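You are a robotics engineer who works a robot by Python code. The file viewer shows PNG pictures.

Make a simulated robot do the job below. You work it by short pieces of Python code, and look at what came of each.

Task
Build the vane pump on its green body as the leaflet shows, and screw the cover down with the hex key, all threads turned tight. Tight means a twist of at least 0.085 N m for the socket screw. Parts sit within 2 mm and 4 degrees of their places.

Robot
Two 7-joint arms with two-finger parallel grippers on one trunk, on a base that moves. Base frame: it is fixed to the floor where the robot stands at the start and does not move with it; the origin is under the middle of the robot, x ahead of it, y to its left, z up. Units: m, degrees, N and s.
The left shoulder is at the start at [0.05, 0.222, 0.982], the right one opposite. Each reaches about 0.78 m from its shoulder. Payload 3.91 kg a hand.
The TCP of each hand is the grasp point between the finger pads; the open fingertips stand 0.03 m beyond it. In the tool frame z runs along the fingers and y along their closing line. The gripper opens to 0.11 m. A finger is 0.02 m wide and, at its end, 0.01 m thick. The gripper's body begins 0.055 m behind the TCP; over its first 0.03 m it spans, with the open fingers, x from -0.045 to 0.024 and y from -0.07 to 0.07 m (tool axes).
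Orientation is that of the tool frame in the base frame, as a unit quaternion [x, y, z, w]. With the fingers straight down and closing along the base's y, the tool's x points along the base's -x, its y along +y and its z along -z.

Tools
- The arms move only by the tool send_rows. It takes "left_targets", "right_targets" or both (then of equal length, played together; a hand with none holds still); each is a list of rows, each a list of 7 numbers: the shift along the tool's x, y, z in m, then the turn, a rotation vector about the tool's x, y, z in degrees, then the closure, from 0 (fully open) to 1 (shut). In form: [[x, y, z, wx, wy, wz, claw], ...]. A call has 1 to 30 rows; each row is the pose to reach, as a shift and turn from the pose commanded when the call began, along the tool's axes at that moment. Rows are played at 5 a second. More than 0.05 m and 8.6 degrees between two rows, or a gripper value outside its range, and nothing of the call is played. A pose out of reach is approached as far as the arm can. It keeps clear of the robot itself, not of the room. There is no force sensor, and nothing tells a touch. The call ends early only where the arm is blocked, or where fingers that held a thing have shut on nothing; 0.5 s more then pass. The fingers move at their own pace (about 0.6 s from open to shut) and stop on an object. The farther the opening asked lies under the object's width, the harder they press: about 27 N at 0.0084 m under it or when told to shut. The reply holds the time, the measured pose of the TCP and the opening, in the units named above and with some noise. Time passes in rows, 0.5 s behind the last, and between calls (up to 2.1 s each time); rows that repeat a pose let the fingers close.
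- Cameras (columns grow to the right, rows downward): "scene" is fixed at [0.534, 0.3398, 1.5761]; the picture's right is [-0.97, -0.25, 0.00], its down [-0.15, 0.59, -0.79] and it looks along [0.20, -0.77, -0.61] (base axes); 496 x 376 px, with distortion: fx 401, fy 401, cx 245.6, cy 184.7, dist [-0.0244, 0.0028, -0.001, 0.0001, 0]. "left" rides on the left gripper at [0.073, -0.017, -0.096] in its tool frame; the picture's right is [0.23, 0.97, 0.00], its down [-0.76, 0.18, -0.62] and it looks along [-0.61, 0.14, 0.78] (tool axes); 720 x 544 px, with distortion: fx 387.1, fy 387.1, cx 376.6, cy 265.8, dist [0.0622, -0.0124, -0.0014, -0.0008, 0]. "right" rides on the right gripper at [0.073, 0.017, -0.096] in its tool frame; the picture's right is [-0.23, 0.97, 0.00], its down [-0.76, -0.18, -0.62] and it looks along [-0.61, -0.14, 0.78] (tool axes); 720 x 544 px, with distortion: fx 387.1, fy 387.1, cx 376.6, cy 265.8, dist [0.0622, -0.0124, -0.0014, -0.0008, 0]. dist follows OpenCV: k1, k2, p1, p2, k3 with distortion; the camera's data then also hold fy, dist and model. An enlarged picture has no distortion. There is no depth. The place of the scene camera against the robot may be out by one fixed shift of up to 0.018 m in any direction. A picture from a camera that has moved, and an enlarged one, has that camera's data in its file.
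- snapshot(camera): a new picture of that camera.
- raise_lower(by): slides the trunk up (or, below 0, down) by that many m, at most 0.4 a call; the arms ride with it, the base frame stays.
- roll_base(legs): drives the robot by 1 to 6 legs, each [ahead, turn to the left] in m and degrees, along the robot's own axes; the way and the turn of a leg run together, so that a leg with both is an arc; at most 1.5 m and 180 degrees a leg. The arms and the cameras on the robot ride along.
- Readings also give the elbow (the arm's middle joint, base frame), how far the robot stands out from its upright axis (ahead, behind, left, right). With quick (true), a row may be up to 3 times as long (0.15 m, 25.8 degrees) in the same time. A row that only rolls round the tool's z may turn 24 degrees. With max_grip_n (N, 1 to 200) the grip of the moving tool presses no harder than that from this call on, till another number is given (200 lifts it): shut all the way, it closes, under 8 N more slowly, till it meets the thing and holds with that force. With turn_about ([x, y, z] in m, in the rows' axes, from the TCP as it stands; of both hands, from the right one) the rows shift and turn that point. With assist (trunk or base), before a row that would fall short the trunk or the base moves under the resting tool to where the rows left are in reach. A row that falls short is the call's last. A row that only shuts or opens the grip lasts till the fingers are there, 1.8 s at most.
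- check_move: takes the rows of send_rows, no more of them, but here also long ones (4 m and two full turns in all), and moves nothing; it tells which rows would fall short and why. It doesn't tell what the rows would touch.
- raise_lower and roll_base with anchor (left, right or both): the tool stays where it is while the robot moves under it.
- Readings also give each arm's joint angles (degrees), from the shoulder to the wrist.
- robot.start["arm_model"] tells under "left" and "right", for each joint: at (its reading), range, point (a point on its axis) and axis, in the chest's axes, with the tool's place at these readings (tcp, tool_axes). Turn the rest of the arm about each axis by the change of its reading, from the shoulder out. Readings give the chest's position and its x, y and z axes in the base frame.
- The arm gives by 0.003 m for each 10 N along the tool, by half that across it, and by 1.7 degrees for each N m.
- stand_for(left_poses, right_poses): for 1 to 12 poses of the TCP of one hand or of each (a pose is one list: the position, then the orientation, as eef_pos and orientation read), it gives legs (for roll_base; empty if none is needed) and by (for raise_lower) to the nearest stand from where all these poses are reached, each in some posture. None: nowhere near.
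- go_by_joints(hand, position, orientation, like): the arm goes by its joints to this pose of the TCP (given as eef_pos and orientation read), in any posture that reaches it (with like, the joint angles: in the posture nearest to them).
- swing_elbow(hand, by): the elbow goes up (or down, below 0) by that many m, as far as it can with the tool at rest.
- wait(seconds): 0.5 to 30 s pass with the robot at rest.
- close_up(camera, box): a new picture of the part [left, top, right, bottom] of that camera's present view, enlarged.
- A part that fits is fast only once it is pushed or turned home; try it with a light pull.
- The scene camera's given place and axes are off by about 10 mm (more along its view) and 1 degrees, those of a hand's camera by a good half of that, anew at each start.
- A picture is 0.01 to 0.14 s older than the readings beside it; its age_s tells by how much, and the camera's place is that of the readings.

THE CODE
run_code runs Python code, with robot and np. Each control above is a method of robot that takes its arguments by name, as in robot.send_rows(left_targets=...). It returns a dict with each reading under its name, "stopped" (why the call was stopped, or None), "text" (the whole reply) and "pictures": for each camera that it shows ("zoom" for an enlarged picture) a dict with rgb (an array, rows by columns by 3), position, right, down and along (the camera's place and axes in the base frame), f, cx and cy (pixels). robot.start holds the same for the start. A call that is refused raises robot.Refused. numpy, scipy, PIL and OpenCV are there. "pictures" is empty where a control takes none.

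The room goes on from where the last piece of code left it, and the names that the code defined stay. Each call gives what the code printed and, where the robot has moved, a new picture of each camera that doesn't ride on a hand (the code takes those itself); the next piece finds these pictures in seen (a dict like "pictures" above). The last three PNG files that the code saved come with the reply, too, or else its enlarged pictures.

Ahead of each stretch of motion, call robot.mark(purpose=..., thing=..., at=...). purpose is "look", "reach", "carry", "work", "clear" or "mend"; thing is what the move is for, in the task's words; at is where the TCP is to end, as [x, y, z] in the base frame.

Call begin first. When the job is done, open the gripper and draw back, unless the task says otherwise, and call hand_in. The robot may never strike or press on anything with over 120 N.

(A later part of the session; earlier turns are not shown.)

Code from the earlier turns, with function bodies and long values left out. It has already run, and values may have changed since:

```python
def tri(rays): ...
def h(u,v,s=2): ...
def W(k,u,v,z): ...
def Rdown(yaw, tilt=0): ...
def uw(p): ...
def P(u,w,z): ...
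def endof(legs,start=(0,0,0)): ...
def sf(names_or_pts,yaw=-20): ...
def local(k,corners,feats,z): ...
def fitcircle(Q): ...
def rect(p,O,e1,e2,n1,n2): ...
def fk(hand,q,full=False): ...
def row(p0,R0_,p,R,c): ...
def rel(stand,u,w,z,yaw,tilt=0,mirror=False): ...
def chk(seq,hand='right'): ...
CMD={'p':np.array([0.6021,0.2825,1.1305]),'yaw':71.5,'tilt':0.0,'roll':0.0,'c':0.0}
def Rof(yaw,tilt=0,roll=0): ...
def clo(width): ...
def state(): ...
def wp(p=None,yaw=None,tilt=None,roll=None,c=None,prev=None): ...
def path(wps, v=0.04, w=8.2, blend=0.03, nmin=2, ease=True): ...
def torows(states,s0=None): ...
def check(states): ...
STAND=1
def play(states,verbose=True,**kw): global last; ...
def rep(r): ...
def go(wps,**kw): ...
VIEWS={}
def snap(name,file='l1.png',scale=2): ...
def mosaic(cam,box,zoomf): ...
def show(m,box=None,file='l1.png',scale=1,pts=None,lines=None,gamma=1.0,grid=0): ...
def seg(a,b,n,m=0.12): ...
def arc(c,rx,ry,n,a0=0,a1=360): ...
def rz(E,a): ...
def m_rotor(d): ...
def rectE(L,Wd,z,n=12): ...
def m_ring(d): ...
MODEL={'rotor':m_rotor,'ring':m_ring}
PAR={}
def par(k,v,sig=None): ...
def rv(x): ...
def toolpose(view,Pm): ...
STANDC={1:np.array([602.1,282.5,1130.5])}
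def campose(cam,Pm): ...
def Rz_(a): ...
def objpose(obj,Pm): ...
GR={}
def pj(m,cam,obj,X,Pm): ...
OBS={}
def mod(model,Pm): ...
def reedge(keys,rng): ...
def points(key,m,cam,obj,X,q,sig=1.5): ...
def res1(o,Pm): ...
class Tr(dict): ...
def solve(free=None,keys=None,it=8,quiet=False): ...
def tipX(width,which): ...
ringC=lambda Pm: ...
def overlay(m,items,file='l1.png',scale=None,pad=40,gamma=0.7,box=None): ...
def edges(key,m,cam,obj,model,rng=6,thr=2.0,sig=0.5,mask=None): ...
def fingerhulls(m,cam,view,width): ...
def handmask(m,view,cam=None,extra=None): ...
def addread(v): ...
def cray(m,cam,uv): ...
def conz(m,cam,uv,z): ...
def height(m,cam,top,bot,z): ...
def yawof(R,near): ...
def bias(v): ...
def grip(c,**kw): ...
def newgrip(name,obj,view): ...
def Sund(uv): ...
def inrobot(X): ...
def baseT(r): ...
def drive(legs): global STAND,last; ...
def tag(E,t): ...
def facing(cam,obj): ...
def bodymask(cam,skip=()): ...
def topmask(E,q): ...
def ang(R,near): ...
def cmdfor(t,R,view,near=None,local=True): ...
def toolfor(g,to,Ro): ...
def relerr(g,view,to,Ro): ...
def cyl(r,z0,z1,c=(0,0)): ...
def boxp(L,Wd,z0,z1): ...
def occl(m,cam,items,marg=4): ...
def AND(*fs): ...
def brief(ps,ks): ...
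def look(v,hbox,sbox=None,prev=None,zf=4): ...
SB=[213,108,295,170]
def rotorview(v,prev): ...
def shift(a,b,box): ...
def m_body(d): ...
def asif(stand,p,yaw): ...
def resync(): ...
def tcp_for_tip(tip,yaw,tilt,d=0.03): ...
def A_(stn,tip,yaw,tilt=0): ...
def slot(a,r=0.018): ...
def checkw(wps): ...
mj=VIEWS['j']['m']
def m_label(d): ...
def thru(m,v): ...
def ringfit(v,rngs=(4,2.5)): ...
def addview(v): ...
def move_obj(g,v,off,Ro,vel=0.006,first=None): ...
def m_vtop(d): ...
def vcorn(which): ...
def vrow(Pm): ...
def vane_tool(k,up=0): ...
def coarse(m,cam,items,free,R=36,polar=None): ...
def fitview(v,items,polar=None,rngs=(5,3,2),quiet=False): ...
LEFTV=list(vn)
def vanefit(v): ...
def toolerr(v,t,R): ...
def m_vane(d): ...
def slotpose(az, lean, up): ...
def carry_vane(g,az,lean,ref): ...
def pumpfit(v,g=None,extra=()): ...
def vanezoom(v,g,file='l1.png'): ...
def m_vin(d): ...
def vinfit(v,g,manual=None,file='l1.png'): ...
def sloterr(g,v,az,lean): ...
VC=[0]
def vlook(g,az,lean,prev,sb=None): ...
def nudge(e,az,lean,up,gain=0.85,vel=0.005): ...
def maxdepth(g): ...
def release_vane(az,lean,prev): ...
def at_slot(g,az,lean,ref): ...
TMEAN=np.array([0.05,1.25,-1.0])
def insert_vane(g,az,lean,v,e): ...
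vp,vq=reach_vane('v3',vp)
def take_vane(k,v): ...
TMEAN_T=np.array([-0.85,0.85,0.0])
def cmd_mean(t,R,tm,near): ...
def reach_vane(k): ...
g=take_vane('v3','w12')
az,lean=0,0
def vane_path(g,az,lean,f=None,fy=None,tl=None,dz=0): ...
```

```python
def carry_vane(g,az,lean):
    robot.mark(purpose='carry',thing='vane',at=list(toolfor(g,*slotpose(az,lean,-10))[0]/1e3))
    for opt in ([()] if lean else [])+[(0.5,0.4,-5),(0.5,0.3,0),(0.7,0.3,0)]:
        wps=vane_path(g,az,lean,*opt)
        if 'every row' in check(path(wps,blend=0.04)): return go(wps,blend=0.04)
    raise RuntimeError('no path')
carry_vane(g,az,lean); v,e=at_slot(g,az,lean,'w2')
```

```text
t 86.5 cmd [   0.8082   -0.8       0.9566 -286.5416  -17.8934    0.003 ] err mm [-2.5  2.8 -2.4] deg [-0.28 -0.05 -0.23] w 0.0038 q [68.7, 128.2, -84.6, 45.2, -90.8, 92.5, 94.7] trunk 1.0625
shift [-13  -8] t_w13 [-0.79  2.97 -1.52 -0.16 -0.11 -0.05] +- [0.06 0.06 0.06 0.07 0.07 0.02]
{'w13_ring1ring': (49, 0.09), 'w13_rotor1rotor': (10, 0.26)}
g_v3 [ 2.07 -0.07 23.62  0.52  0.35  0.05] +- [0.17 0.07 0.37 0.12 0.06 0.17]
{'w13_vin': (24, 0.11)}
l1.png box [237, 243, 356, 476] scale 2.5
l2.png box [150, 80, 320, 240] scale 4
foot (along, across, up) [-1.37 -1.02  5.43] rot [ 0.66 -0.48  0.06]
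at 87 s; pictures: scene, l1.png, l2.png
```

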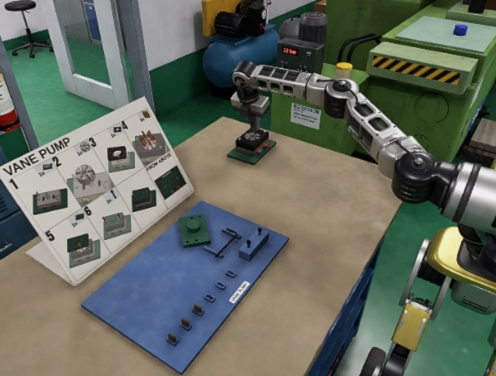

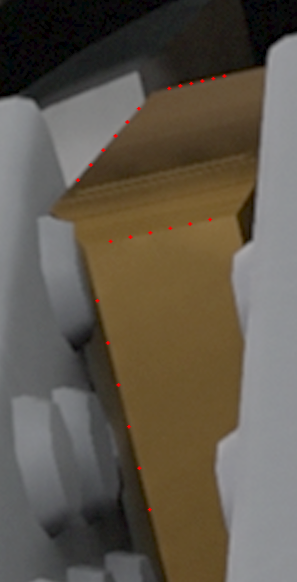

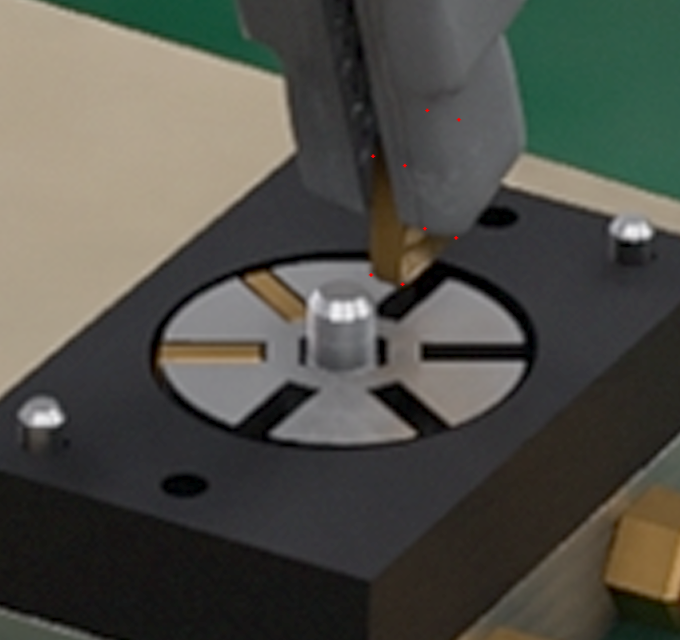

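```python
def slotpose(az,lean,up):
    r1=PAR['rotor1']; rr=19.2 if az%180==0 else 18.45
    return r1[:3]+Rz_(r1[3]+az)@[rr,0,0]+[0,0,21.6+up],Rz_(r1[3]+lean)
e=sloterr(g,v,az,lean); v=insert_vane(g,az,lean,v,e)
```

```text
foot (along, across, up) [-1.82 -1.02  5.43] rot [ 0.66 -0.48  0.06]
t 87.2 cmd [   0.8082   -0.8011    0.953  -286.5416  -17.8934    0.003 ] err mm [-2.6  2.7 -0.3] deg [-0.21 -0.11 -0.06] w 0.0038 q [69.1, 127.8, -85.0, 44.4, -90.8, 92.2, 94.3] trunk 1.0625
shift [12 -4] t_w14 [ 0.33  2.74 -0.7  -0.13 -0.12 -0.02] +- [0.06 0.06 0.06 0.07 0.07 0.02]
{'w14_ring1ring': (48, 0.09), 'w14_rotor1rotor': (12, 0.27)}
foot (along, across, up) [-0.89  0.43  2.73] rot [ 0.66 -0.44  0.09]
t 87.8 cmd [   0.8076   -0.8013    0.9519 -286.5416  -17.8934    0.003 ] err mm [-1.2  3.5 -0.5] deg [-0.21 -0.11 -0.06] w 0.0038 q [69.3, 127.8, -85.3, 44.5, -90.8, 92.1, 94.4] trunk 1.0625
shift [ 4 -3] t_w15 [ 0.86  2.76 -1.17 -0.15 -0.08 -0.02] +- [0.05 0.06 0.06 0.07 0.07 0.02]
{'w15_ring1ring': (48, 0.09), 'w15_rotor1rotor': (12, 0.32)}
foot (along, across, up) [-0.68  0.42  1.14] rot [ 0.63 -0.47  0.1 ]
t 88.9 cmd [   0.8073   -0.8013    0.9404 -286.5416  -17.8934    0.003 ] err mm [-1.   2.7  0.2] deg [-0.22 -0.14 -0.22] w 0.0038 q [70.7, 127.9, -87.1, 45.3, -91.0, 91.0, 95.1] trunk 1.0625
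shift [2 4] t_w16 [ 0.75  2.39 -0.3  -0.17 -0.14 -0.06] +- [0.04 0.04 0.05 0.07 0.06 0.02]
{'w16_ring1ring': (46, 0.09), 'w16_rotor1rotor': (9, 0.2)}
foot (along, across, up) [-0.19  0.16 -9.46] rot [ 0.69 -0.48  0.05]
depth wanted 10.272553349739265 slip px 0.14471889584868688
t 89.5 cmd [   0.8073   -0.8013    0.9404 -286.5416  -17.8934    0.003 ] err mm [-0.8  2.9  0.2] deg [-0.03  0.02 -0.09] w 0.0178 q [70.8, 127.7, -87.0, 44.8, -90.8, 91.2, 94.7] trunk 1.0625
shift [-1 -6] t_w17 [ 1.04  2.8  -0.58  0.02 -0.09  0.02] +- [0.04 0.04 0.04 0.06 0.07 0.02]
{'w17_ring1ring': (40, 0.21), 'w17_rotor1rotor': (37, 0.22)}
l1.png box [606, 509, 894, 881] scale 2
at 90 s; pictures: scene, l1.png, l2.png
```

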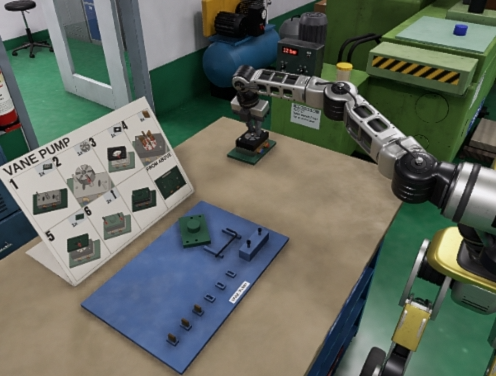

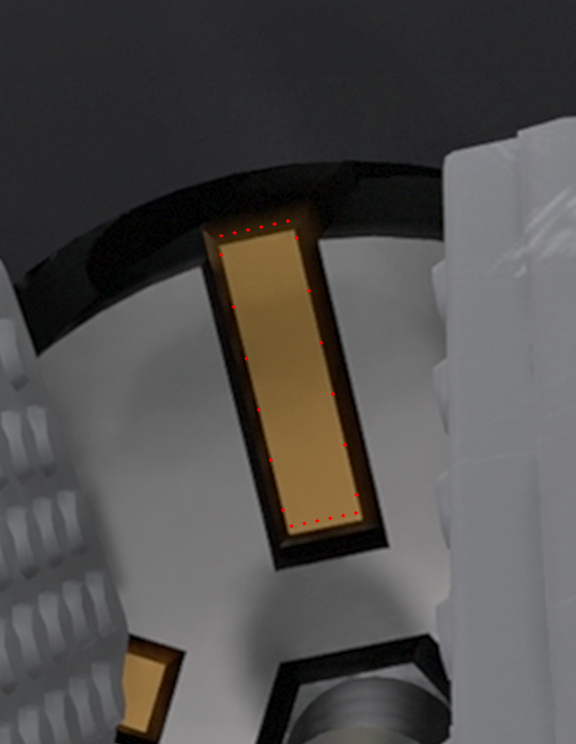

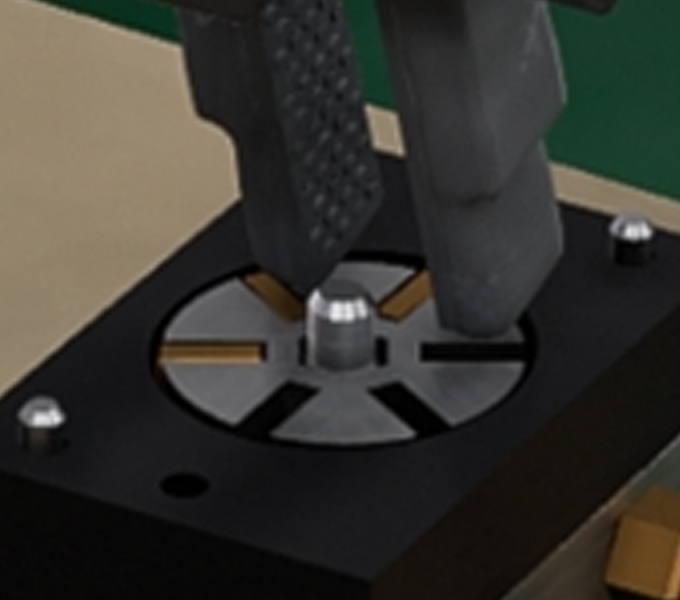

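```python
TM={0:np.array([0.65,2.6,-0.7]),60:np.array([0.15,1.55,-1.05]),120:np.array([-0.1,0.8,-1.0])}
def reach_vane(k):
    t_,R_=vane_tool(k); robot.mark(purpose='reach',thing='vane',at=list(t_/1e3))
    c=cmd_mean(*vane_tool(k,16),TMEAN_T,-200); c1=dict(c); c1['p']=c['p']+[0,0,0.05]; a=dict(p=CMD['p']+[0,0,0.05])
    for opt in [None,(0.5,0.6,-5),(0.5,0.7,0),(0.3,0.7,0)]:
        wps=[a,c1,c] if opt is None else [a,dict(p=a['p']*(1-opt[0])+c1['p']*opt[0],yaw=CMD['yaw']*(1-opt[1])+c['yaw']*opt[1],tilt=opt[2]),c1,c]
        t=checkw(wps+[cmd_mean(*vane_tool(k,-1),TMEAN_T,-200)])[0]
        if 'every row' in t: break
        print(opt,t)
    else: raise RuntimeError('no path')
    go(wps,blend=0.03)
    VC[0]+=1; v='w%d'%VC[0]; look(v,[150,60,480,300],None,prev='w5'); vanefit(v); e,er=toolerr(v,*vane_tool(k,16)); print(e,er)
    assert np.abs(e).max()<4
    go([cmd_mean(*vane_tool(k),0.6*TMEAN_T+0.4*PAR['t_'+v][:3],-200)],v=0.012)
    VC[0]+=1; v2='w%d'%VC[0]; look(v2,[150,60,480,300],None,prev=v); vanefit(v2); e,er=toolerr(v2,*vane_tool(k)); print(e,er)
    assert np.abs(e).max()<2.5
    return v,v2
vp,vq=reach_vane('v4')
g=take_vane('v4',vq); az,lean=180,0; TMEAN=TM[lean]
carry_vane(g,az,lean); v,e=at_slot(g,az,lean,'w16')
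```

```text
t 94.4 cmd [   0.7591   -0.1282    0.9179 -198.4205  -18.0015    0.0428] err mm [-0.2  2.4  1.5] deg [-0.03  0.06 -0.  ] w 0.0178 q [-44.8, 127.7, 24.7, 80.0, -76.8, 74.0, 101.8] trunk 1.0628
shift [ 9 -3] t_w18 [-0.31  1.1   1.09  0.02  0.1   0.01] +- [0.05 0.05 0.15 0.06 0.07 0.02]
{'w18_v4vtop': (12, 0.18), 'w18_v5vtop': (13, 0.05), 'w18_v6vtop': (24, 0.07)}
[ 0.69 -0.4  -0.91] [-0.01 -0.1  -0.01]
t 95.6 cmd [   0.7589   -0.1283    0.9015 -198.4205  -18.0015    0.0428] err mm [0.1 3.7 0. ] deg [-0.03  0.06 -0.  ] w 0.0178 q [-46.8, 127.8, 24.3, 80.2, -77.2, 71.7, 102.8] trunk 1.0628
shift [7 5] t_w19 [ 0.28  1.64  0.28 -0.01  0.06 -0.04] +- [0.03 0.02 0.09 0.06 0.07 0.02]
{'w19_v4vtop': (24, 0.15), 'w19_v5vtop': (16, 0.07), 'w19_v6vtop': (3, 0.11)}
[ 0.54 -0.92  0.35] [-0.04 -0.05  0.03]
t 96.2 cmd [   0.7582   -0.1288    0.9016 -198.4205  -18.0015    0.0428] err mm [0.8 1.  0.9] deg [-0.03 -0.05 -0.11] w 0.0041 q [-46.7, 127.7, 24.2, 80.5, -77.3, 71.7, 103.0] trunk 1.0628
g_v4 [ 2.0504 -0.1    23.2714  0.      0.      0.    ] 17.947165213922265
t 101.1 cmd [   0.8183   -0.7653    0.956  -286.5416  -17.9065    0.003 ] err mm [-0.7 -0.2  1.6] deg [ 0.2  -0.12 -0.24] w 0.0041 q [51.4, 127.7, -91.5, 49.3, -68.7, 84.0, 98.2] trunk 1.063
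shift [ 1 18] t_w20 [ 0.01  0.58 -0.51  0.21 -0.22 -0.14] +- [0.06 0.05 0.05 0.06 0.06 0.02]
{'w20_ring1ring': (42, 0.43), 'w20_rotor1rotor': (98, 0.18)}
g_v4 [ 2.38 -0.12 23.23 -0.09  0.07  0.04] +- [0.17 0.07 0.37 0.13 0.05 0.17]
{'w20_vin': (24, 0.09)}
l1.png box [236, 242, 358, 475] scale 2.5
l2.png box [150, 80, 320, 240] scale 4
foot (along, across, up) [2.25 0.05 6.28] rot [ 0.08  0.2  -0.2 ]
at 101 s; pictures: scene, l1.png, l2.png
```

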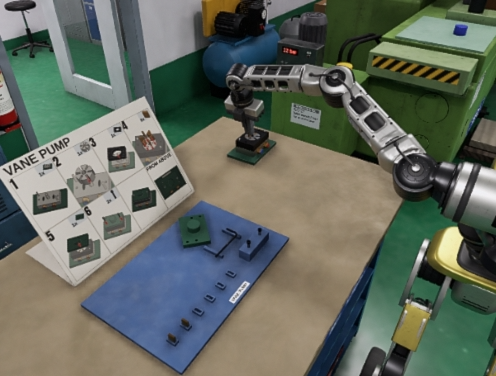

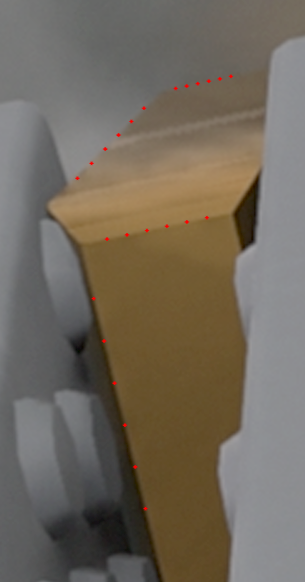

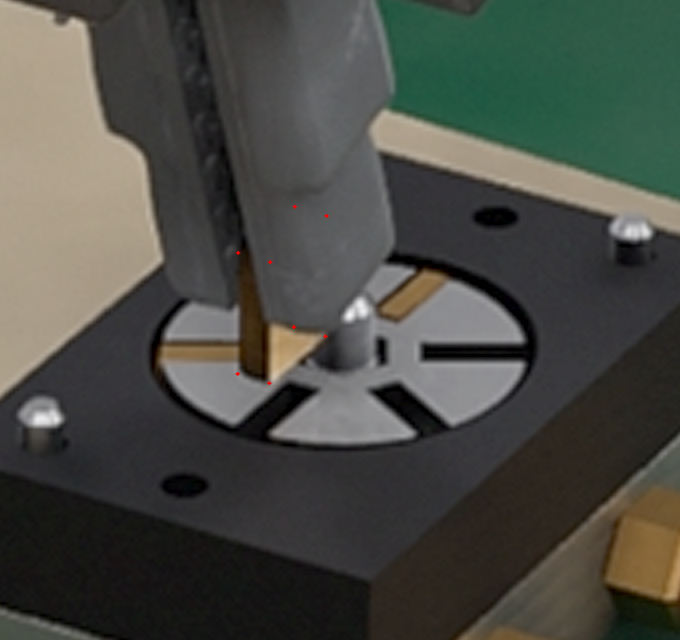

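```python
TMEAN=np.array([0.15,1.0,-0.7]); v=insert_vane(g,az,lean,v,e)
```

```text
t 102.3 cmd [   0.8188   -0.7633    0.952  -286.5416  -17.9065    0.003 ] err mm [-0.8  0.6 -1. ] deg [ 0.29 -0.2  -0.14] w 0.0041 q [51.6, 127.4, -91.8, 49.8, -68.7, 83.5, 98.8] trunk 1.063
shift [  2 -14] t_w21 [ 0.82  1.46 -1.03  0.32 -0.27 -0.12] +- [0.05 0.05 0.05 0.06 0.06 0.02]
{'w21_ring1ring': (41, 0.43), 'w21_rotor1rotor': (104, 0.14)}
foot (along, across, up) [-0.92  0.53  1.77] rot [ 0.09  0.32 -0.18]
t 103.2 cmd [   0.8183   -0.7639    0.9517 -286.5416  -17.9065    0.003 ] err mm [ 0.3  0.3 -1.1] deg [ 0.18 -0.28 -0.22] w 0.0041 q [51.7, 127.4, -92.0, 49.8, -68.7, 83.4, 98.8] trunk 1.063
shift [ 2 -6] t_w22 [ 1.28  1.8  -1.36  0.26 -0.31 -0.15] +- [0.05 0.05 0.05 0.06 0.06 0.02]
{'w22_ring1ring': (41, 0.44), 'w22_rotor1rotor': (103, 0.15)}
foot (along, across, up) [-0.65  0.56  1.06] rot [ 0.15  0.28 -0.21]
t 104.6 cmd [   0.8179   -0.7641    0.9406 -286.5416  -17.9065    0.003 ] err mm [-1.1  0.4 -0.8] deg [ 0.26 -0.36 -0.12] w 0.0041 q [52.8, 127.2, -93.7, 50.8, -68.7, 82.0, 99.5] trunk 1.063
shift [-3  3] t_w23 [ 0.96  1.69 -1.57  0.28 -0.35 -0.23] +- [0.04 0.03 0.04 0.05 0.06 0.02]
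{'w23_ring1ring': (40, 0.52), 'w23_rotor1rotor': (98, 0.19)}
foot (along, across, up) [ -0.19   0.03 -10.2 ] rot [ 0.18  0.3  -0.29]
depth wanted 9.758549593189414 slip px 0.14442248192432056
t 105.2 cmd [   0.8179   -0.7641    0.9406 -286.5416  -17.9065    0.003 ] err mm [-1.2  0.4 -0.8] deg [ 0.29 -0.2  -0.14] w 0.018 q [52.8, 127.2, -93.7, 50.8, -68.7, 82.0, 99.5] trunk 1.063
shift [-1  0] t_w24 [ 0.92  1.69 -1.62  0.36 -0.33 -0.22] +- [0.04 0.03 0.04 0.05 0.06 0.02]
{'w24_ring1ring': (46, 0.5), 'w24_rotor1rotor': (108, 0.21)}
l1.png box [604, 517, 893, 890] scale 2
at 105 s; pictures: scene, l1.png, l2.png
```

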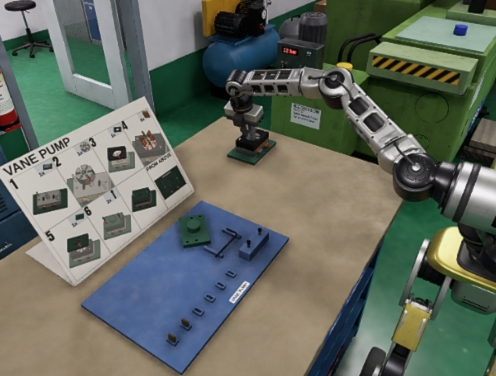

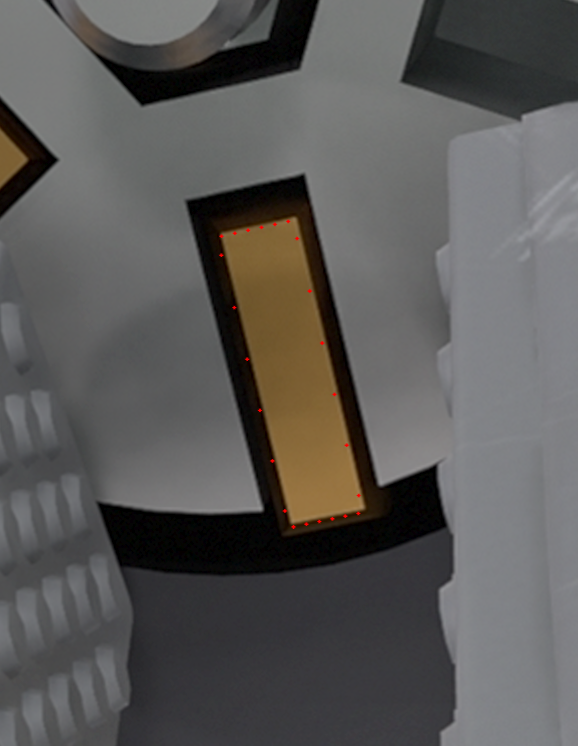

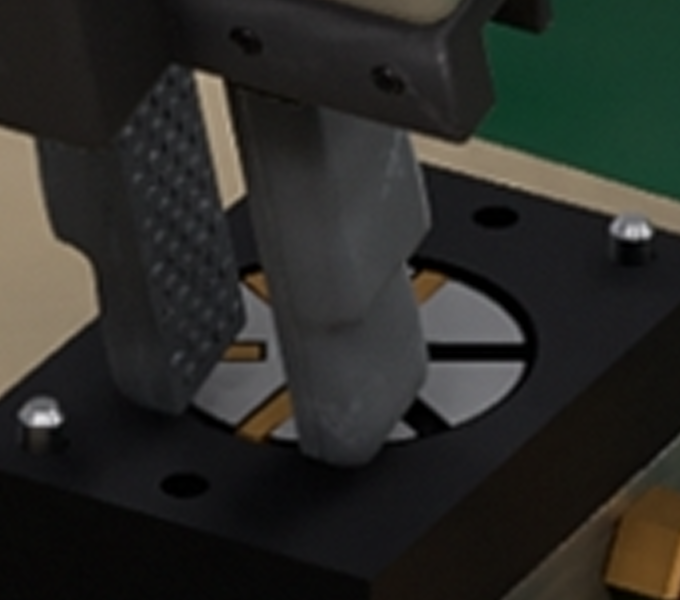

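```python
TMEAN_T=np.array([-0.1,1.4,0.25])
vp,vq=reach_vane('v5')
g=take_vane('v5',vq); az,lean=240,60; TMEAN=np.array([0.3,1.2,-1.1])
carry_vane(g,az,lean); v,e=at_slot(g,az,lean,'w2')
```

```text
t 109.8 cmd [   0.771    -0.0908    0.9177 -198.4454  -18.0015    0.0428] err mm [-0.8  1.2 -0.2] deg [-0.03  0.06  0.02] w 0.018 q [-51.8, 136.7, 23.0, 67.7, -66.9, 70.6, 95.9] trunk 1.0618
shift [  0 -10] t_w25 [-1.27  1.47 -0.12 -0.02  0.13  0.15] +- [0.05 0.04 0.1  0.07 0.07 0.03]
{'w25_v5vtop': (24, 0.08), 'w25_v6vtop': (15, 0.09)}
[-1.25  0.31  0.  ] [-0.01 -0.11 -0.17]
t 110.9 cmd [   0.7715   -0.0908    0.9019 -198.4454  -18.0015    0.0428] err mm [-0.3  0.4 -0.4] deg [0.08 0.04 0.04] w 0.018 q [-53.4, 136.6, 22.5, 68.1, -67.2, 68.5, 96.6] trunk 1.0618
shift [-4 12] t_w26 [-0.59  0.63 -0.46  0.06  0.07  0.15] +- [0.03 0.03 0.09 0.07 0.07 0.03]
{'w26_v5vtop': (22, 0.14), 'w26_v6vtop': (20, 0.06)}
[0.01 0.72 0.61] [ 0.08 -0.08 -0.13]
t 111.6 cmd [   0.7715   -0.0902    0.9023 -198.4454  -18.0015    0.0428] err mm [-1.5  2.   0.1] deg [-0.03  0.06  0.02] w 0.0037 q [-53.4, 136.7, 22.7, 67.9, -67.1, 68.7, 96.5] trunk 1.0618
g_v5 [ 2.1564 -0.1    23.2196  0.      0.      0.    ] 17.917760952160503
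t 116.4 cmd [   0.7916   -0.7711    0.9563 -226.5526  -17.8999    0.0385] err mm [-0.1  0.7 -0.4] deg [0.15 0.07 0.17] w 0.0037 q [72.8, 145.8, -84.7, 74.2, -88.1, 77.2, 47.7] trunk 1.0613
shift [6 6] t_w27 [ 0.74  1.1  -1.58  0.27 -0.05  0.26] +- [0.02 0.03 0.03 0.03 0.02 0.01]
{'w27_ring1ring': (71, 0.43), 'w27_rotor1rotor': (99, 0.39), 'w27_bodylabel': (8, 0.26)}
g_v5 [ 2.26 -0.06 23.26  0.66  0.27  0.04] +- [0.17 0.07 0.37 0.12 0.06 0.17]
{'w27_vin': (24, 0.15)}
l1.png box [236, 243, 354, 476] scale 2.5
l2.png box [150, 80, 320, 240] scale 4
foot (along, across, up) [0.46 0.66 5.49] rot [ 0.87 -0.11  0.42]
at 116 s; pictures: scene, l1.png, l2.png
```

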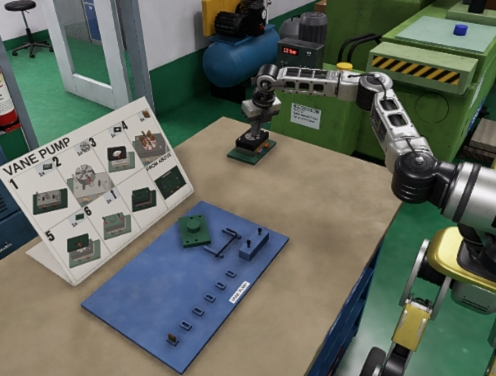

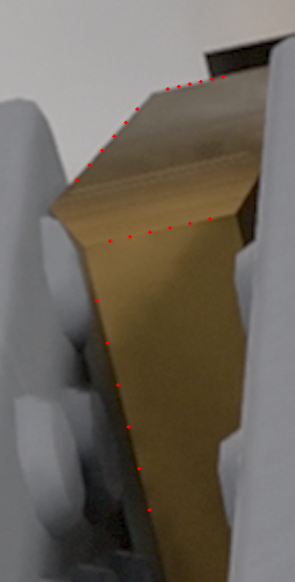

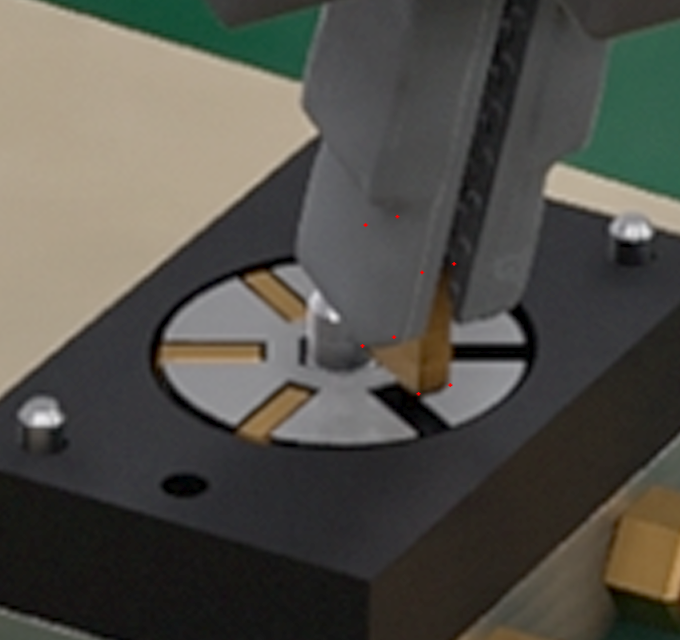

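```python
solve(['ring1','rotor1']+['t_w%d'%i for i in range(13,VC[0]+1)],[k for k in OBS if (k[0]=='w' and int(k.split('_')[0][1:])>=13) or k.endswith('_on')],quiet=True); print(PAR['ring1'],PAR['rotor1'])
e=sloterr(g,v,az,lean); v=insert_vane(g,az,lean,v,e)
```

```text
[ 809.2778 -790.1157  907.6257 -106.3354] [ 809.1784 -789.7995  907.433  -106.4658]
foot (along, across, up) [0.46 0.7  5.39] rot [ 0.74 -0.13  0.32]
t 117.2 cmd [   0.7911   -0.7713    0.9529 -226.5526  -17.8999    0.0385] err mm [-0.9  1.3  0.6] deg [0.15 0.07 0.17] w 0.0037 q [73.0, 146.0, -85.1, 74.6, -88.2, 76.9, 47.8] trunk 1.0613
shift [-4 -3] t_w28 [ 0.28  1.06 -0.7   0.2   0.04  0.29] +- [0.02 0.03 0.03 0.03 0.02 0.01]
{'w28_ring1ring': (75, 0.12), 'w28_rotor1rotor': (99, 0.12), 'w28_bodylabel': (7, 0.07)}
foot (along, across, up) [-0.13 -0.25  2.83] rot [ 0.75 -0.1   0.31]
t 118.4 cmd [   0.7913   -0.7712    0.9403 -226.5526  -17.8999    0.0385] err mm [-1.7  0.3  0.6] deg [ 0.21 -0.07  0.2 ] w 0.0037 q [74.1, 146.0, -86.9, 75.2, -88.9, 75.5, 48.5] trunk 1.0613
shift [-3 -3] t_w29 [-0.01  1.27 -1.01  0.12  0.04  0.22] +- [0.02 0.02 0.02 0.03 0.02 0.01]
{'w29_ring1ring': (76, 0.3), 'w29_rotor1rotor': (97, 0.41), 'w29_bodylabel': (6, 0.1)}
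foot (along, across, up) [ -0.27  -0.17 -10.02] rot [ 0.7  -0.16  0.24]
depth wanted 9.856448768277486 slip px 0.07686773039711817
t 119.0 cmd [   0.7913   -0.7712    0.9403 -226.5526  -17.8999    0.0385] err mm [-1.7  0.5  0.6] deg [ 0.16 -0.07 -0.28] w 0.0178 q [74.0, 145.9, -86.9, 75.2, -88.9, 75.5, 49.0] trunk 1.0613
shift [-2 -1] t_w30 [ 0.03  1.47 -0.99  0.1   0.07 -0.32] +- [0.02 0.02 0.03 0.04 0.02 0.01]
{'w30_ring1ring': (68, 0.3), 'w30_rotor1rotor': (107, 0.39), 'w30_bodylabel': (6, 0.13)}
l1.png box [601, 515, 890, 888] scale 2
at 119 s; pictures: scene, l1.png, l2.png
```

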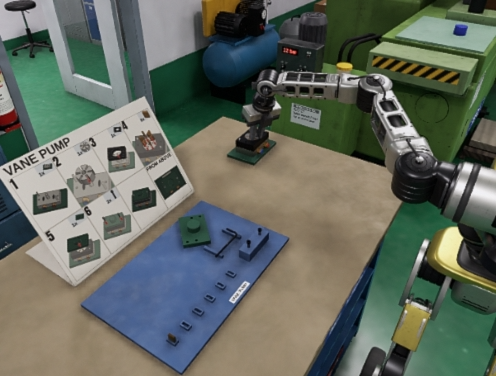

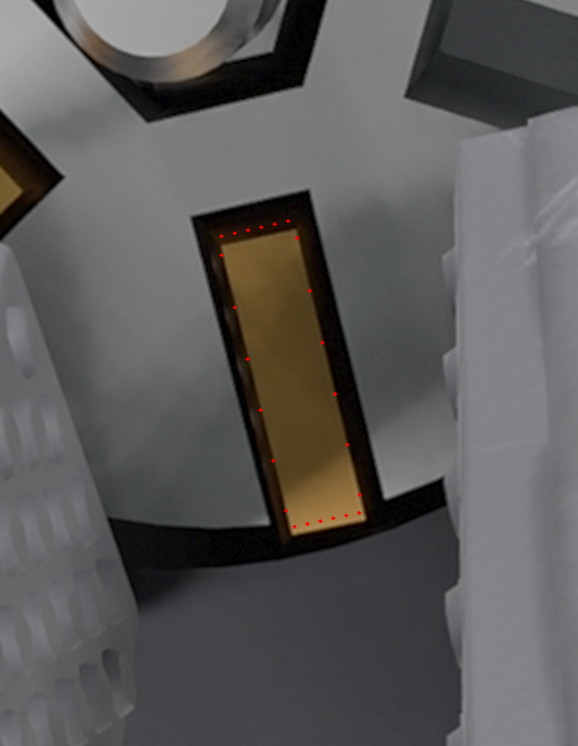

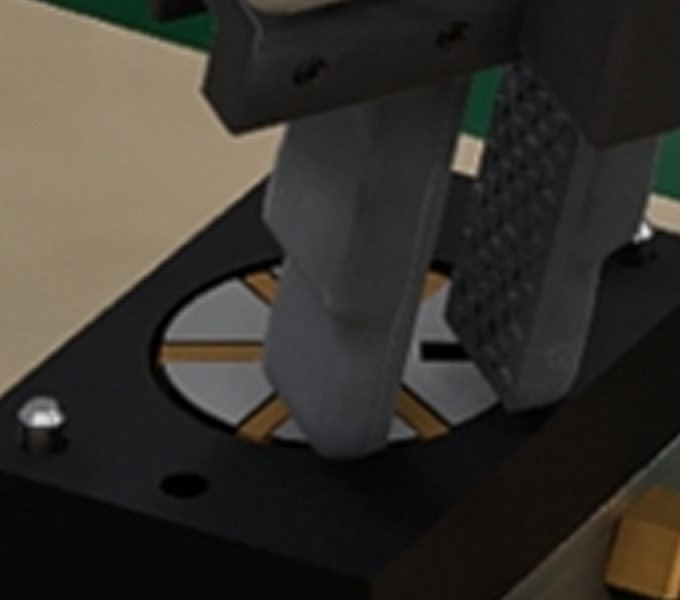

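```python
TMEAN_T=np.array([-0.5,0.9,0.0])
vp,vq=reach_vane('v6')
g=take_vane('v6',vq); az,lean=300,120; TMEAN=np.array([-0.1,0.9,-0.9])
carry_vane(g,az,lean); v,e=at_slot(g,az,lean,'w9')
```

```text
t 124.0 cmd [   0.7841   -0.0523    0.918  -198.4257  -18.0015    0.0428] err mm [0.7 3.2 0.1] deg [-0.23  0.09 -0.15] w 0.0178 q [82.3, 45.2, -62.8, 49.7, -126.9, 102.3, 86.4] trunk 1.0614
shift [24 -4] t_w31 [ 0.23  3.2  -0.33 -0.11  0.13 -0.07] +- [0.06 0.07 0.27 0.08 0.08 0.08]
{'w31_v6vtop': (20, 0.06)}
[-0.18 -2.33  0.3 ] [-0.16 -0.09  0.02]
t 125.0 cmd [   0.7838   -0.0532    0.9021 -198.4257  -18.0015    0.0428] err mm [ 0.3  2.1 -1. ] deg [-0.23  0.09 -0.15] w 0.0178 q [80.1, 46.1, -62.6, 51.3, -126.5, 101.0, 87.5] trunk 1.0614
shift [-15   6] t_w32 [ 0.01  1.79 -0.39 -0.08  0.12 -0.02] +- [0.04 0.05 0.21 0.08 0.08 0.07]
{'w32_v6vtop': (24, 0.07)}
[0.08 0.02 0.31] [-0.11 -0.09 -0.01]
t 125.6 cmd [   0.7838   -0.0532    0.9021 -198.4257  -18.0015    0.0428] err mm [ 0.3  2.1 -0.9] deg [-0.23  0.09 -0.15] w 0.0041 q [80.1, 46.1, -62.6, 51.3, -126.5, 101.0, 87.5] trunk 1.0614
g_v6 [ 2.0716 -0.1    23.0243  0.      0.      0.    ] 17.908312434746378
t 130.6 cmd [   0.7844   -0.7974    0.956  -166.4054  -17.9312    0.0355] err mm [-1.   0.2 -0.9] deg [-0.34  0.04  0.07] w 0.0041 q [90.8, 145.0, -72.7, 60.3, -91.3, 89.2, -27.8] trunk 1.0613
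shift [-11  -3] t_w33 [ 0.03  0.34 -1.34 -0.29  0.08  0.09] +- [0.02 0.02 0.03 0.03 0.03 0.01]
{'w33_ring1ring': (85, 0.24), 'w33_rotor1rotor': (98, 0.47), 'w33_bodylabel': (12, 0.57)}
g_v6 [ 2.09 -0.06 23.05  0.34  0.27  0.04] +- [0.17 0.07 0.37 0.12 0.05 0.17]
{'w33_vin': (24, 0.08)}
l1.png box [237, 246, 357, 481] scale 2.5
l2.png box [150, 80, 320, 240] scale 4
foot (along, across, up) [ 0.02 -0.67  5.52] rot [ 0.08 -0.13  0.16]
at 131 s; pictures: scene, l1.png, l2.png
```

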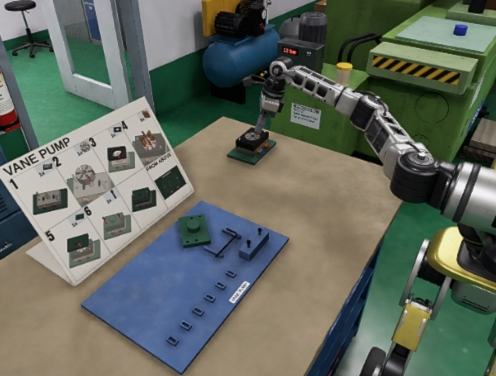

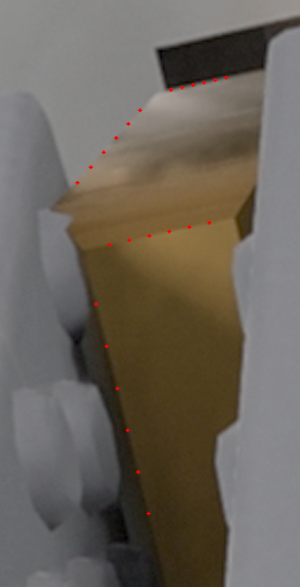

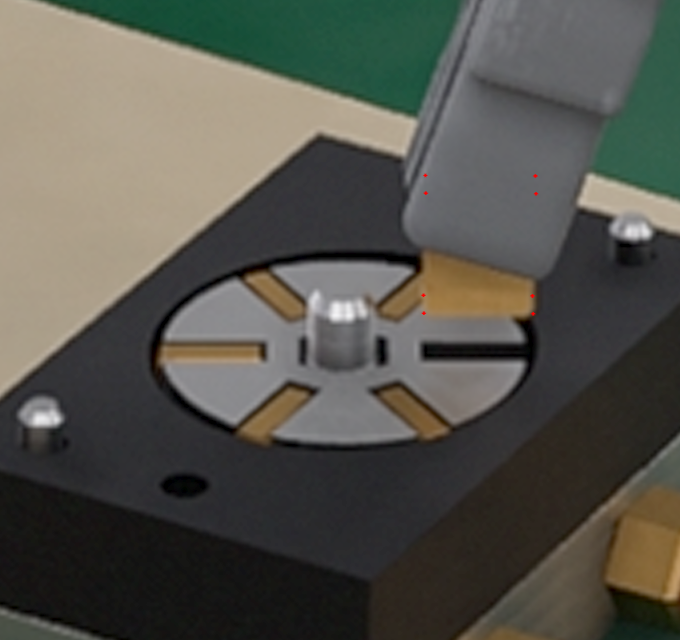

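```python
solve(['ring1','rotor1','t_w29','t_w30','t_w33'],[k for k in OBS if k.split('_')[0] in('w29','w30','w33') or k.endswith('_on')],quiet=True); print(PAR['ring1'],PAR['rotor1'])
e=sloterr(g,v,az,lean); v=insert_vane(g,az,lean,v,e); vlast=v
overlay(VIEWS[v]['m'],[(v,'in%d'%a,'vtop') for a in range(0,360,60)],'l1.png',pad=80)
ST=mosaic('scene',[165,205,285,280],6); show(ST,None,'l3.png',2,gamma=.7);
```

```text
[ 809.2585 -790.0129  907.6302 -106.3342] [ 809.162  -789.77    907.4172 -106.1818]
foot (along, across, up) [ 0.03 -0.53  5.54] rot [ 0.03 -0.15 -0.1 ]
t 131.4 cmd [   0.7843   -0.7971    0.9524 -166.4054  -17.9312    0.0355] err mm [0.1 1.4 0.6] deg [-0.22  0.06  0.09] w 0.0041 q [91.1, 145.0, -73.1, 60.6, -91.4, 89.0, -27.7] trunk 1.0613
shift [4 2] t_w34 [ 0.21  0.7  -0.51 -0.29  0.08  0.06] +- [0.02 0.02 0.03 0.02 0.03 0.01]
{'w34_ring1ring': (82, 0.1), 'w34_rotor1rotor': (99, 0.17), 'w34_bodylabel': (11, 0.03)}
foot (along, across, up) [ 0.24 -0.03  2.79] rot [ 0.08 -0.12 -0.15]
t 132.8 cmd [   0.7842   -0.7972    0.9401 -166.4054  -17.9312    0.0355] err mm [ 0.4  0.6 -1.2] deg [-0.21  0.06 -0.03] w 0.0041 q [92.6, 145.6, -74.8, 61.6, -91.9, 87.7, -27.5] trunk 1.0613
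shift [ 2 -8] t_w35 [-0.5   1.   -1.26 -0.29  0.07  0.06] +- [0.02 0.02 0.02 0.02 0.03 0.01]
{'w35_ring1ring': (81, 0.16), 'w35_rotor1rotor': (98, 0.26), 'w35_bodylabel': (9, 0.16)}
foot (along, across, up) [ -0.52   0.36 -10.33] rot [ 0.07 -0.13 -0.16]
depth wanted 9.711885828992848 slip px 0.2215732975159735
t 133.4 cmd [   0.7842   -0.7972    0.9401 -166.4054  -17.9312    0.0355] err mm [ 0.6  0.5 -1.1] deg [-0.21  0.06 -0.03] w 0.0182 q [92.6, 145.6, -74.8, 61.5, -91.9, 87.7, -27.5] trunk 1.0613
shift [-1  3] t_w36 [-0.29  0.9  -1.24 -0.27  0.08  0.06] +- [0.02 0.02 0.02 0.02 0.03 0.01]
{'w36_ring1ring': (78, 0.16), 'w36_rotor1rotor': (108, 0.28), 'w36_bodylabel': (9, 0.26)}
l1.png box [607, 517, 895, 890] scale 2
l1.png box [327, 94, 1071, 860] scale 1.305
at 133 s; pictures: scene, l2.png, l1.png, l3.png
```

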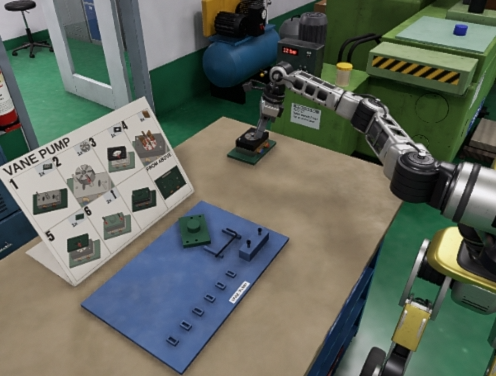

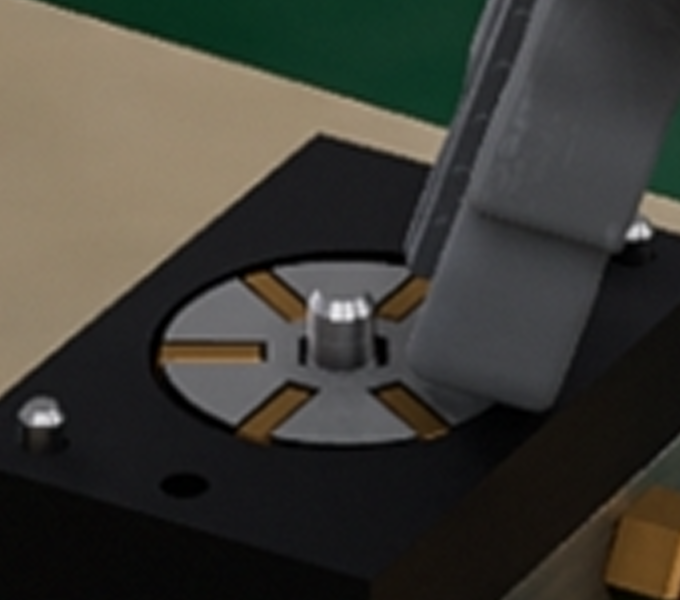

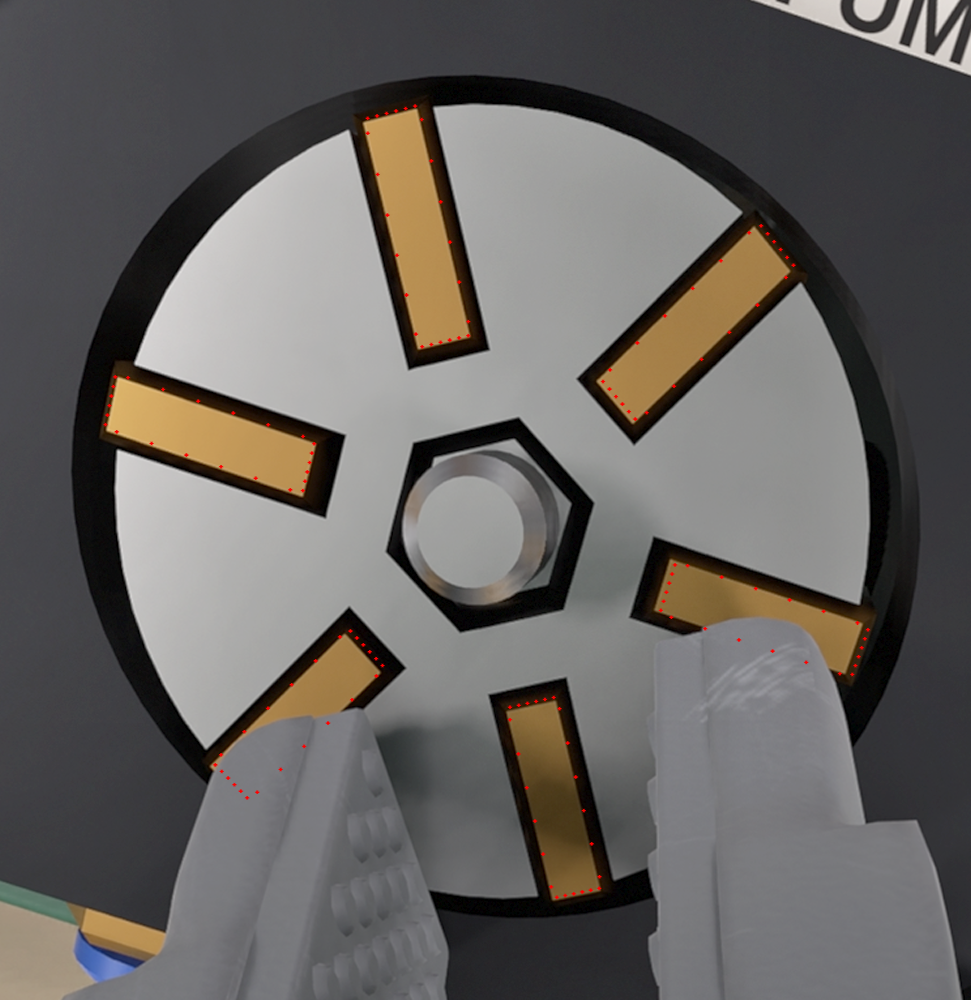

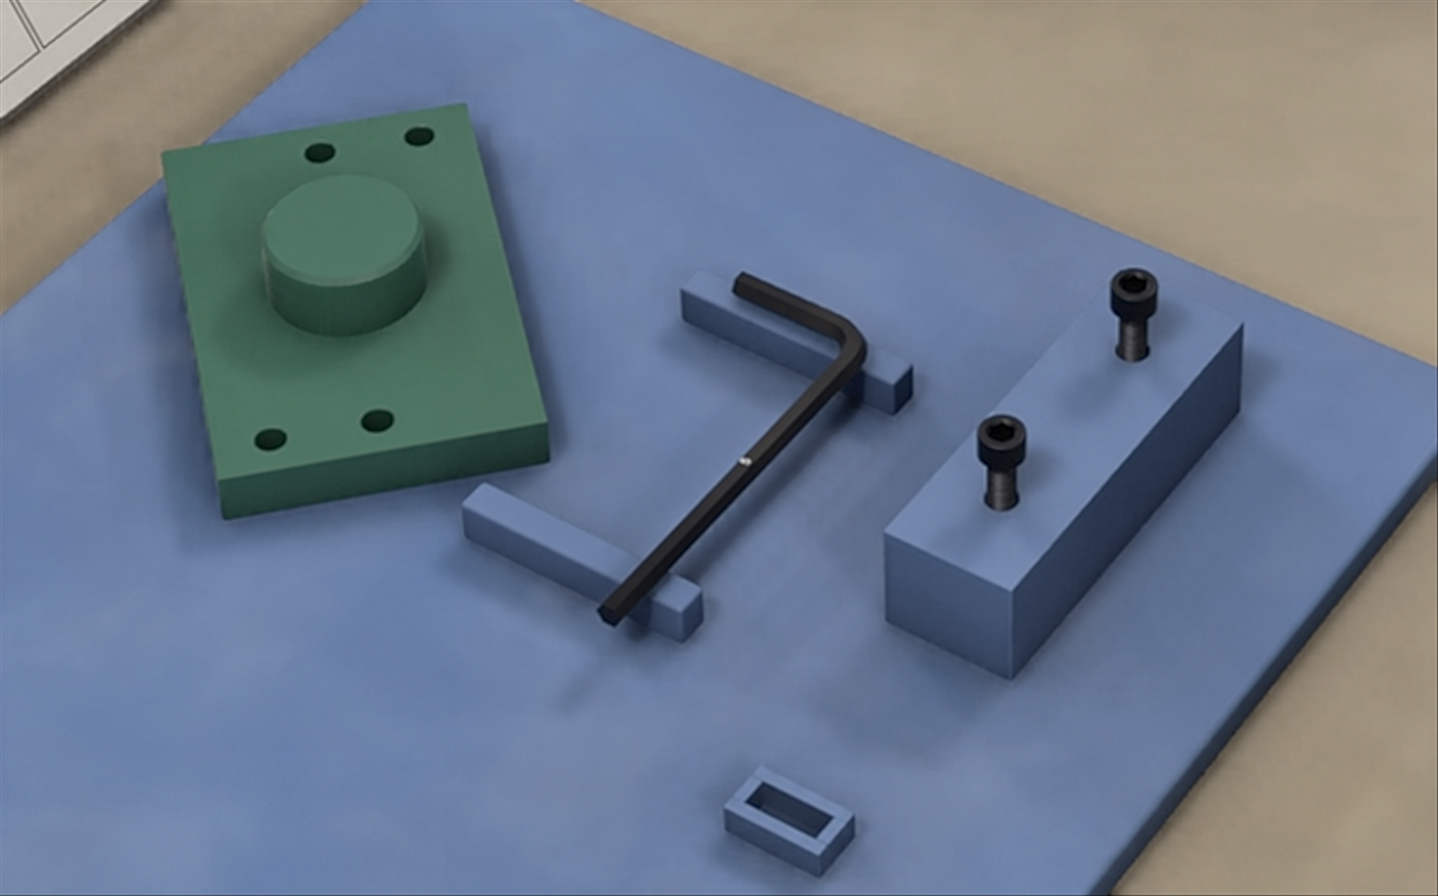

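```python
def m_cover(d):
    L,Wd,r1,r2=d; hx,hy=43,22
    return np.vstack([rectE(L,Wd,0),arc([hx,0,0],r1,r1,10),arc([-hx,0,0],r1,r1,10),arc([hx,-hy,0],r2,r2,10),arc([-hx,hy,0],r2,r2,10)])
MODEL['cover']=m_cover; par('d_cover',[104,68,3.3,3.2],[.1,.1,.3,.3]); ztray=PAR['ring0'][2]-22
X=conz(ST,'scene',(346/2,286/2),ztray+12); par('cover0',np.r_[X,-61.4])
points('s_cover',ST,'scene','cover0',[[-52,34,0],[52,34,0],[52,-34,0],[-52,-34,0]],np.array([(219,481),(162,152),(466,103),(548,422)])/2,1)
points('j_cover',mj,'j','cover0',[[-43,22,0],[-43,0,0]],np.array([(1319,192),(1318,297)])/.6,2)
solve(['cover0'],quiet=True)
BOSS=cyl(17,0,16)
for rng in (4,2):
    edges('s_cover',ST,'scene','cover0','cover',rng,thr=1); edges('j_cover',mj,'j','cover0','cover',rng,thr=1,mask=handmask(mj,'j')); solve(['cover0','d_cover'],quiet=rng>2)
C0=PAR['cover0']; print('thick',C0[2]-ztray)
bt=tri([(C0[:3],np.array([0,0,1.])),cray(ST,'scene',(343/2,226/2))]); print('boss top',bt[0][2]-C0[2],bt[1], 'dia',np.linalg.norm(conz(ST,'scene',(261/2,243/2),bt[0][2]-1)-conz(ST,'scene',(424/2,222/2),bt[0][2]-1)))
def cover_tool(up=0): return C0[:3]+[0,0,32.5+up],Rof(C0[3]-90).as_matrix()
robot.mark(purpose='reach',thing='cover',at=list(cover_tool()[0]/1e3))
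c=cmd_mean(*cover_tool(24),np.array([-0.3,0.5,0]),-151); c['c']=clo(0.052); c1=dict(c); c1['p']=c['p']+[0,0,0.05]
go([dict(p=CMD['p']+[0,0,0.05]),c1,c],blend=0.03)
m,s=look('x1',[100,0,640,340],None,prev='k')
def coverfit(v,obj): 
    m=VIEWS[v]['m']; fitview(v,[(obj,'cover',AND(topmask,handmask(m,v),occl(m,v,[(obj,BOSS)])))])
coverfit('x1','cover0'); print(toolerr('x1',*cover_tool(24)))
overlay(m,[('x1','cover0','cover')],box=[0,0,m['rgb'].shape[1],m['rgb'].shape[0]])
SP=mosaic('scene',SB,6); show(SP,[80,100,400,340],'l2.png',3);
```

```text
cover0 [ 857.81 -356.68  871.28  -61.64] +- [0.03 0.04 0.07 0.04]
d_cover [103.85  67.88   3.49   3.4 ] +- [0.05 0.05 0.02 0.02]
{'s_cover': (88, 0.18), 'j_cover': (35, 0.24)}
thick 11.770554393116072
boss top 15.951167111799805 [np.float64(0.2110721868566562), np.float64(0.21107218685655688)] dia 34.28444177712886
t 137.2 cmd [   0.8594   -0.3572    0.9269 -151.565    -0.0308    0.0268] err mm [ 0.8  1.2 -0.1] deg [0.18 0.07 0.05] w 0.0527 q [69.3, 95.8, -61.3, 68.8, -90.9, 98.1, 15.9] trunk 1.0617
shift [ 8 16] t_x1 [ 0.9   0.45 -0.85  0.02  0.11  0.16] +- [0.05 0.07 0.03 0.05 0.05 0.02]
{'x1_cover0cover': (45, 0.18)}
(array([0.98, 0.58, 0.85]), array([ 0.07, -0.09, -0.16]))
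l1.png box [0, 0, 2148, 1353] scale 0.559
at 137 s; pictures: scene, l1.png, l2.png
```

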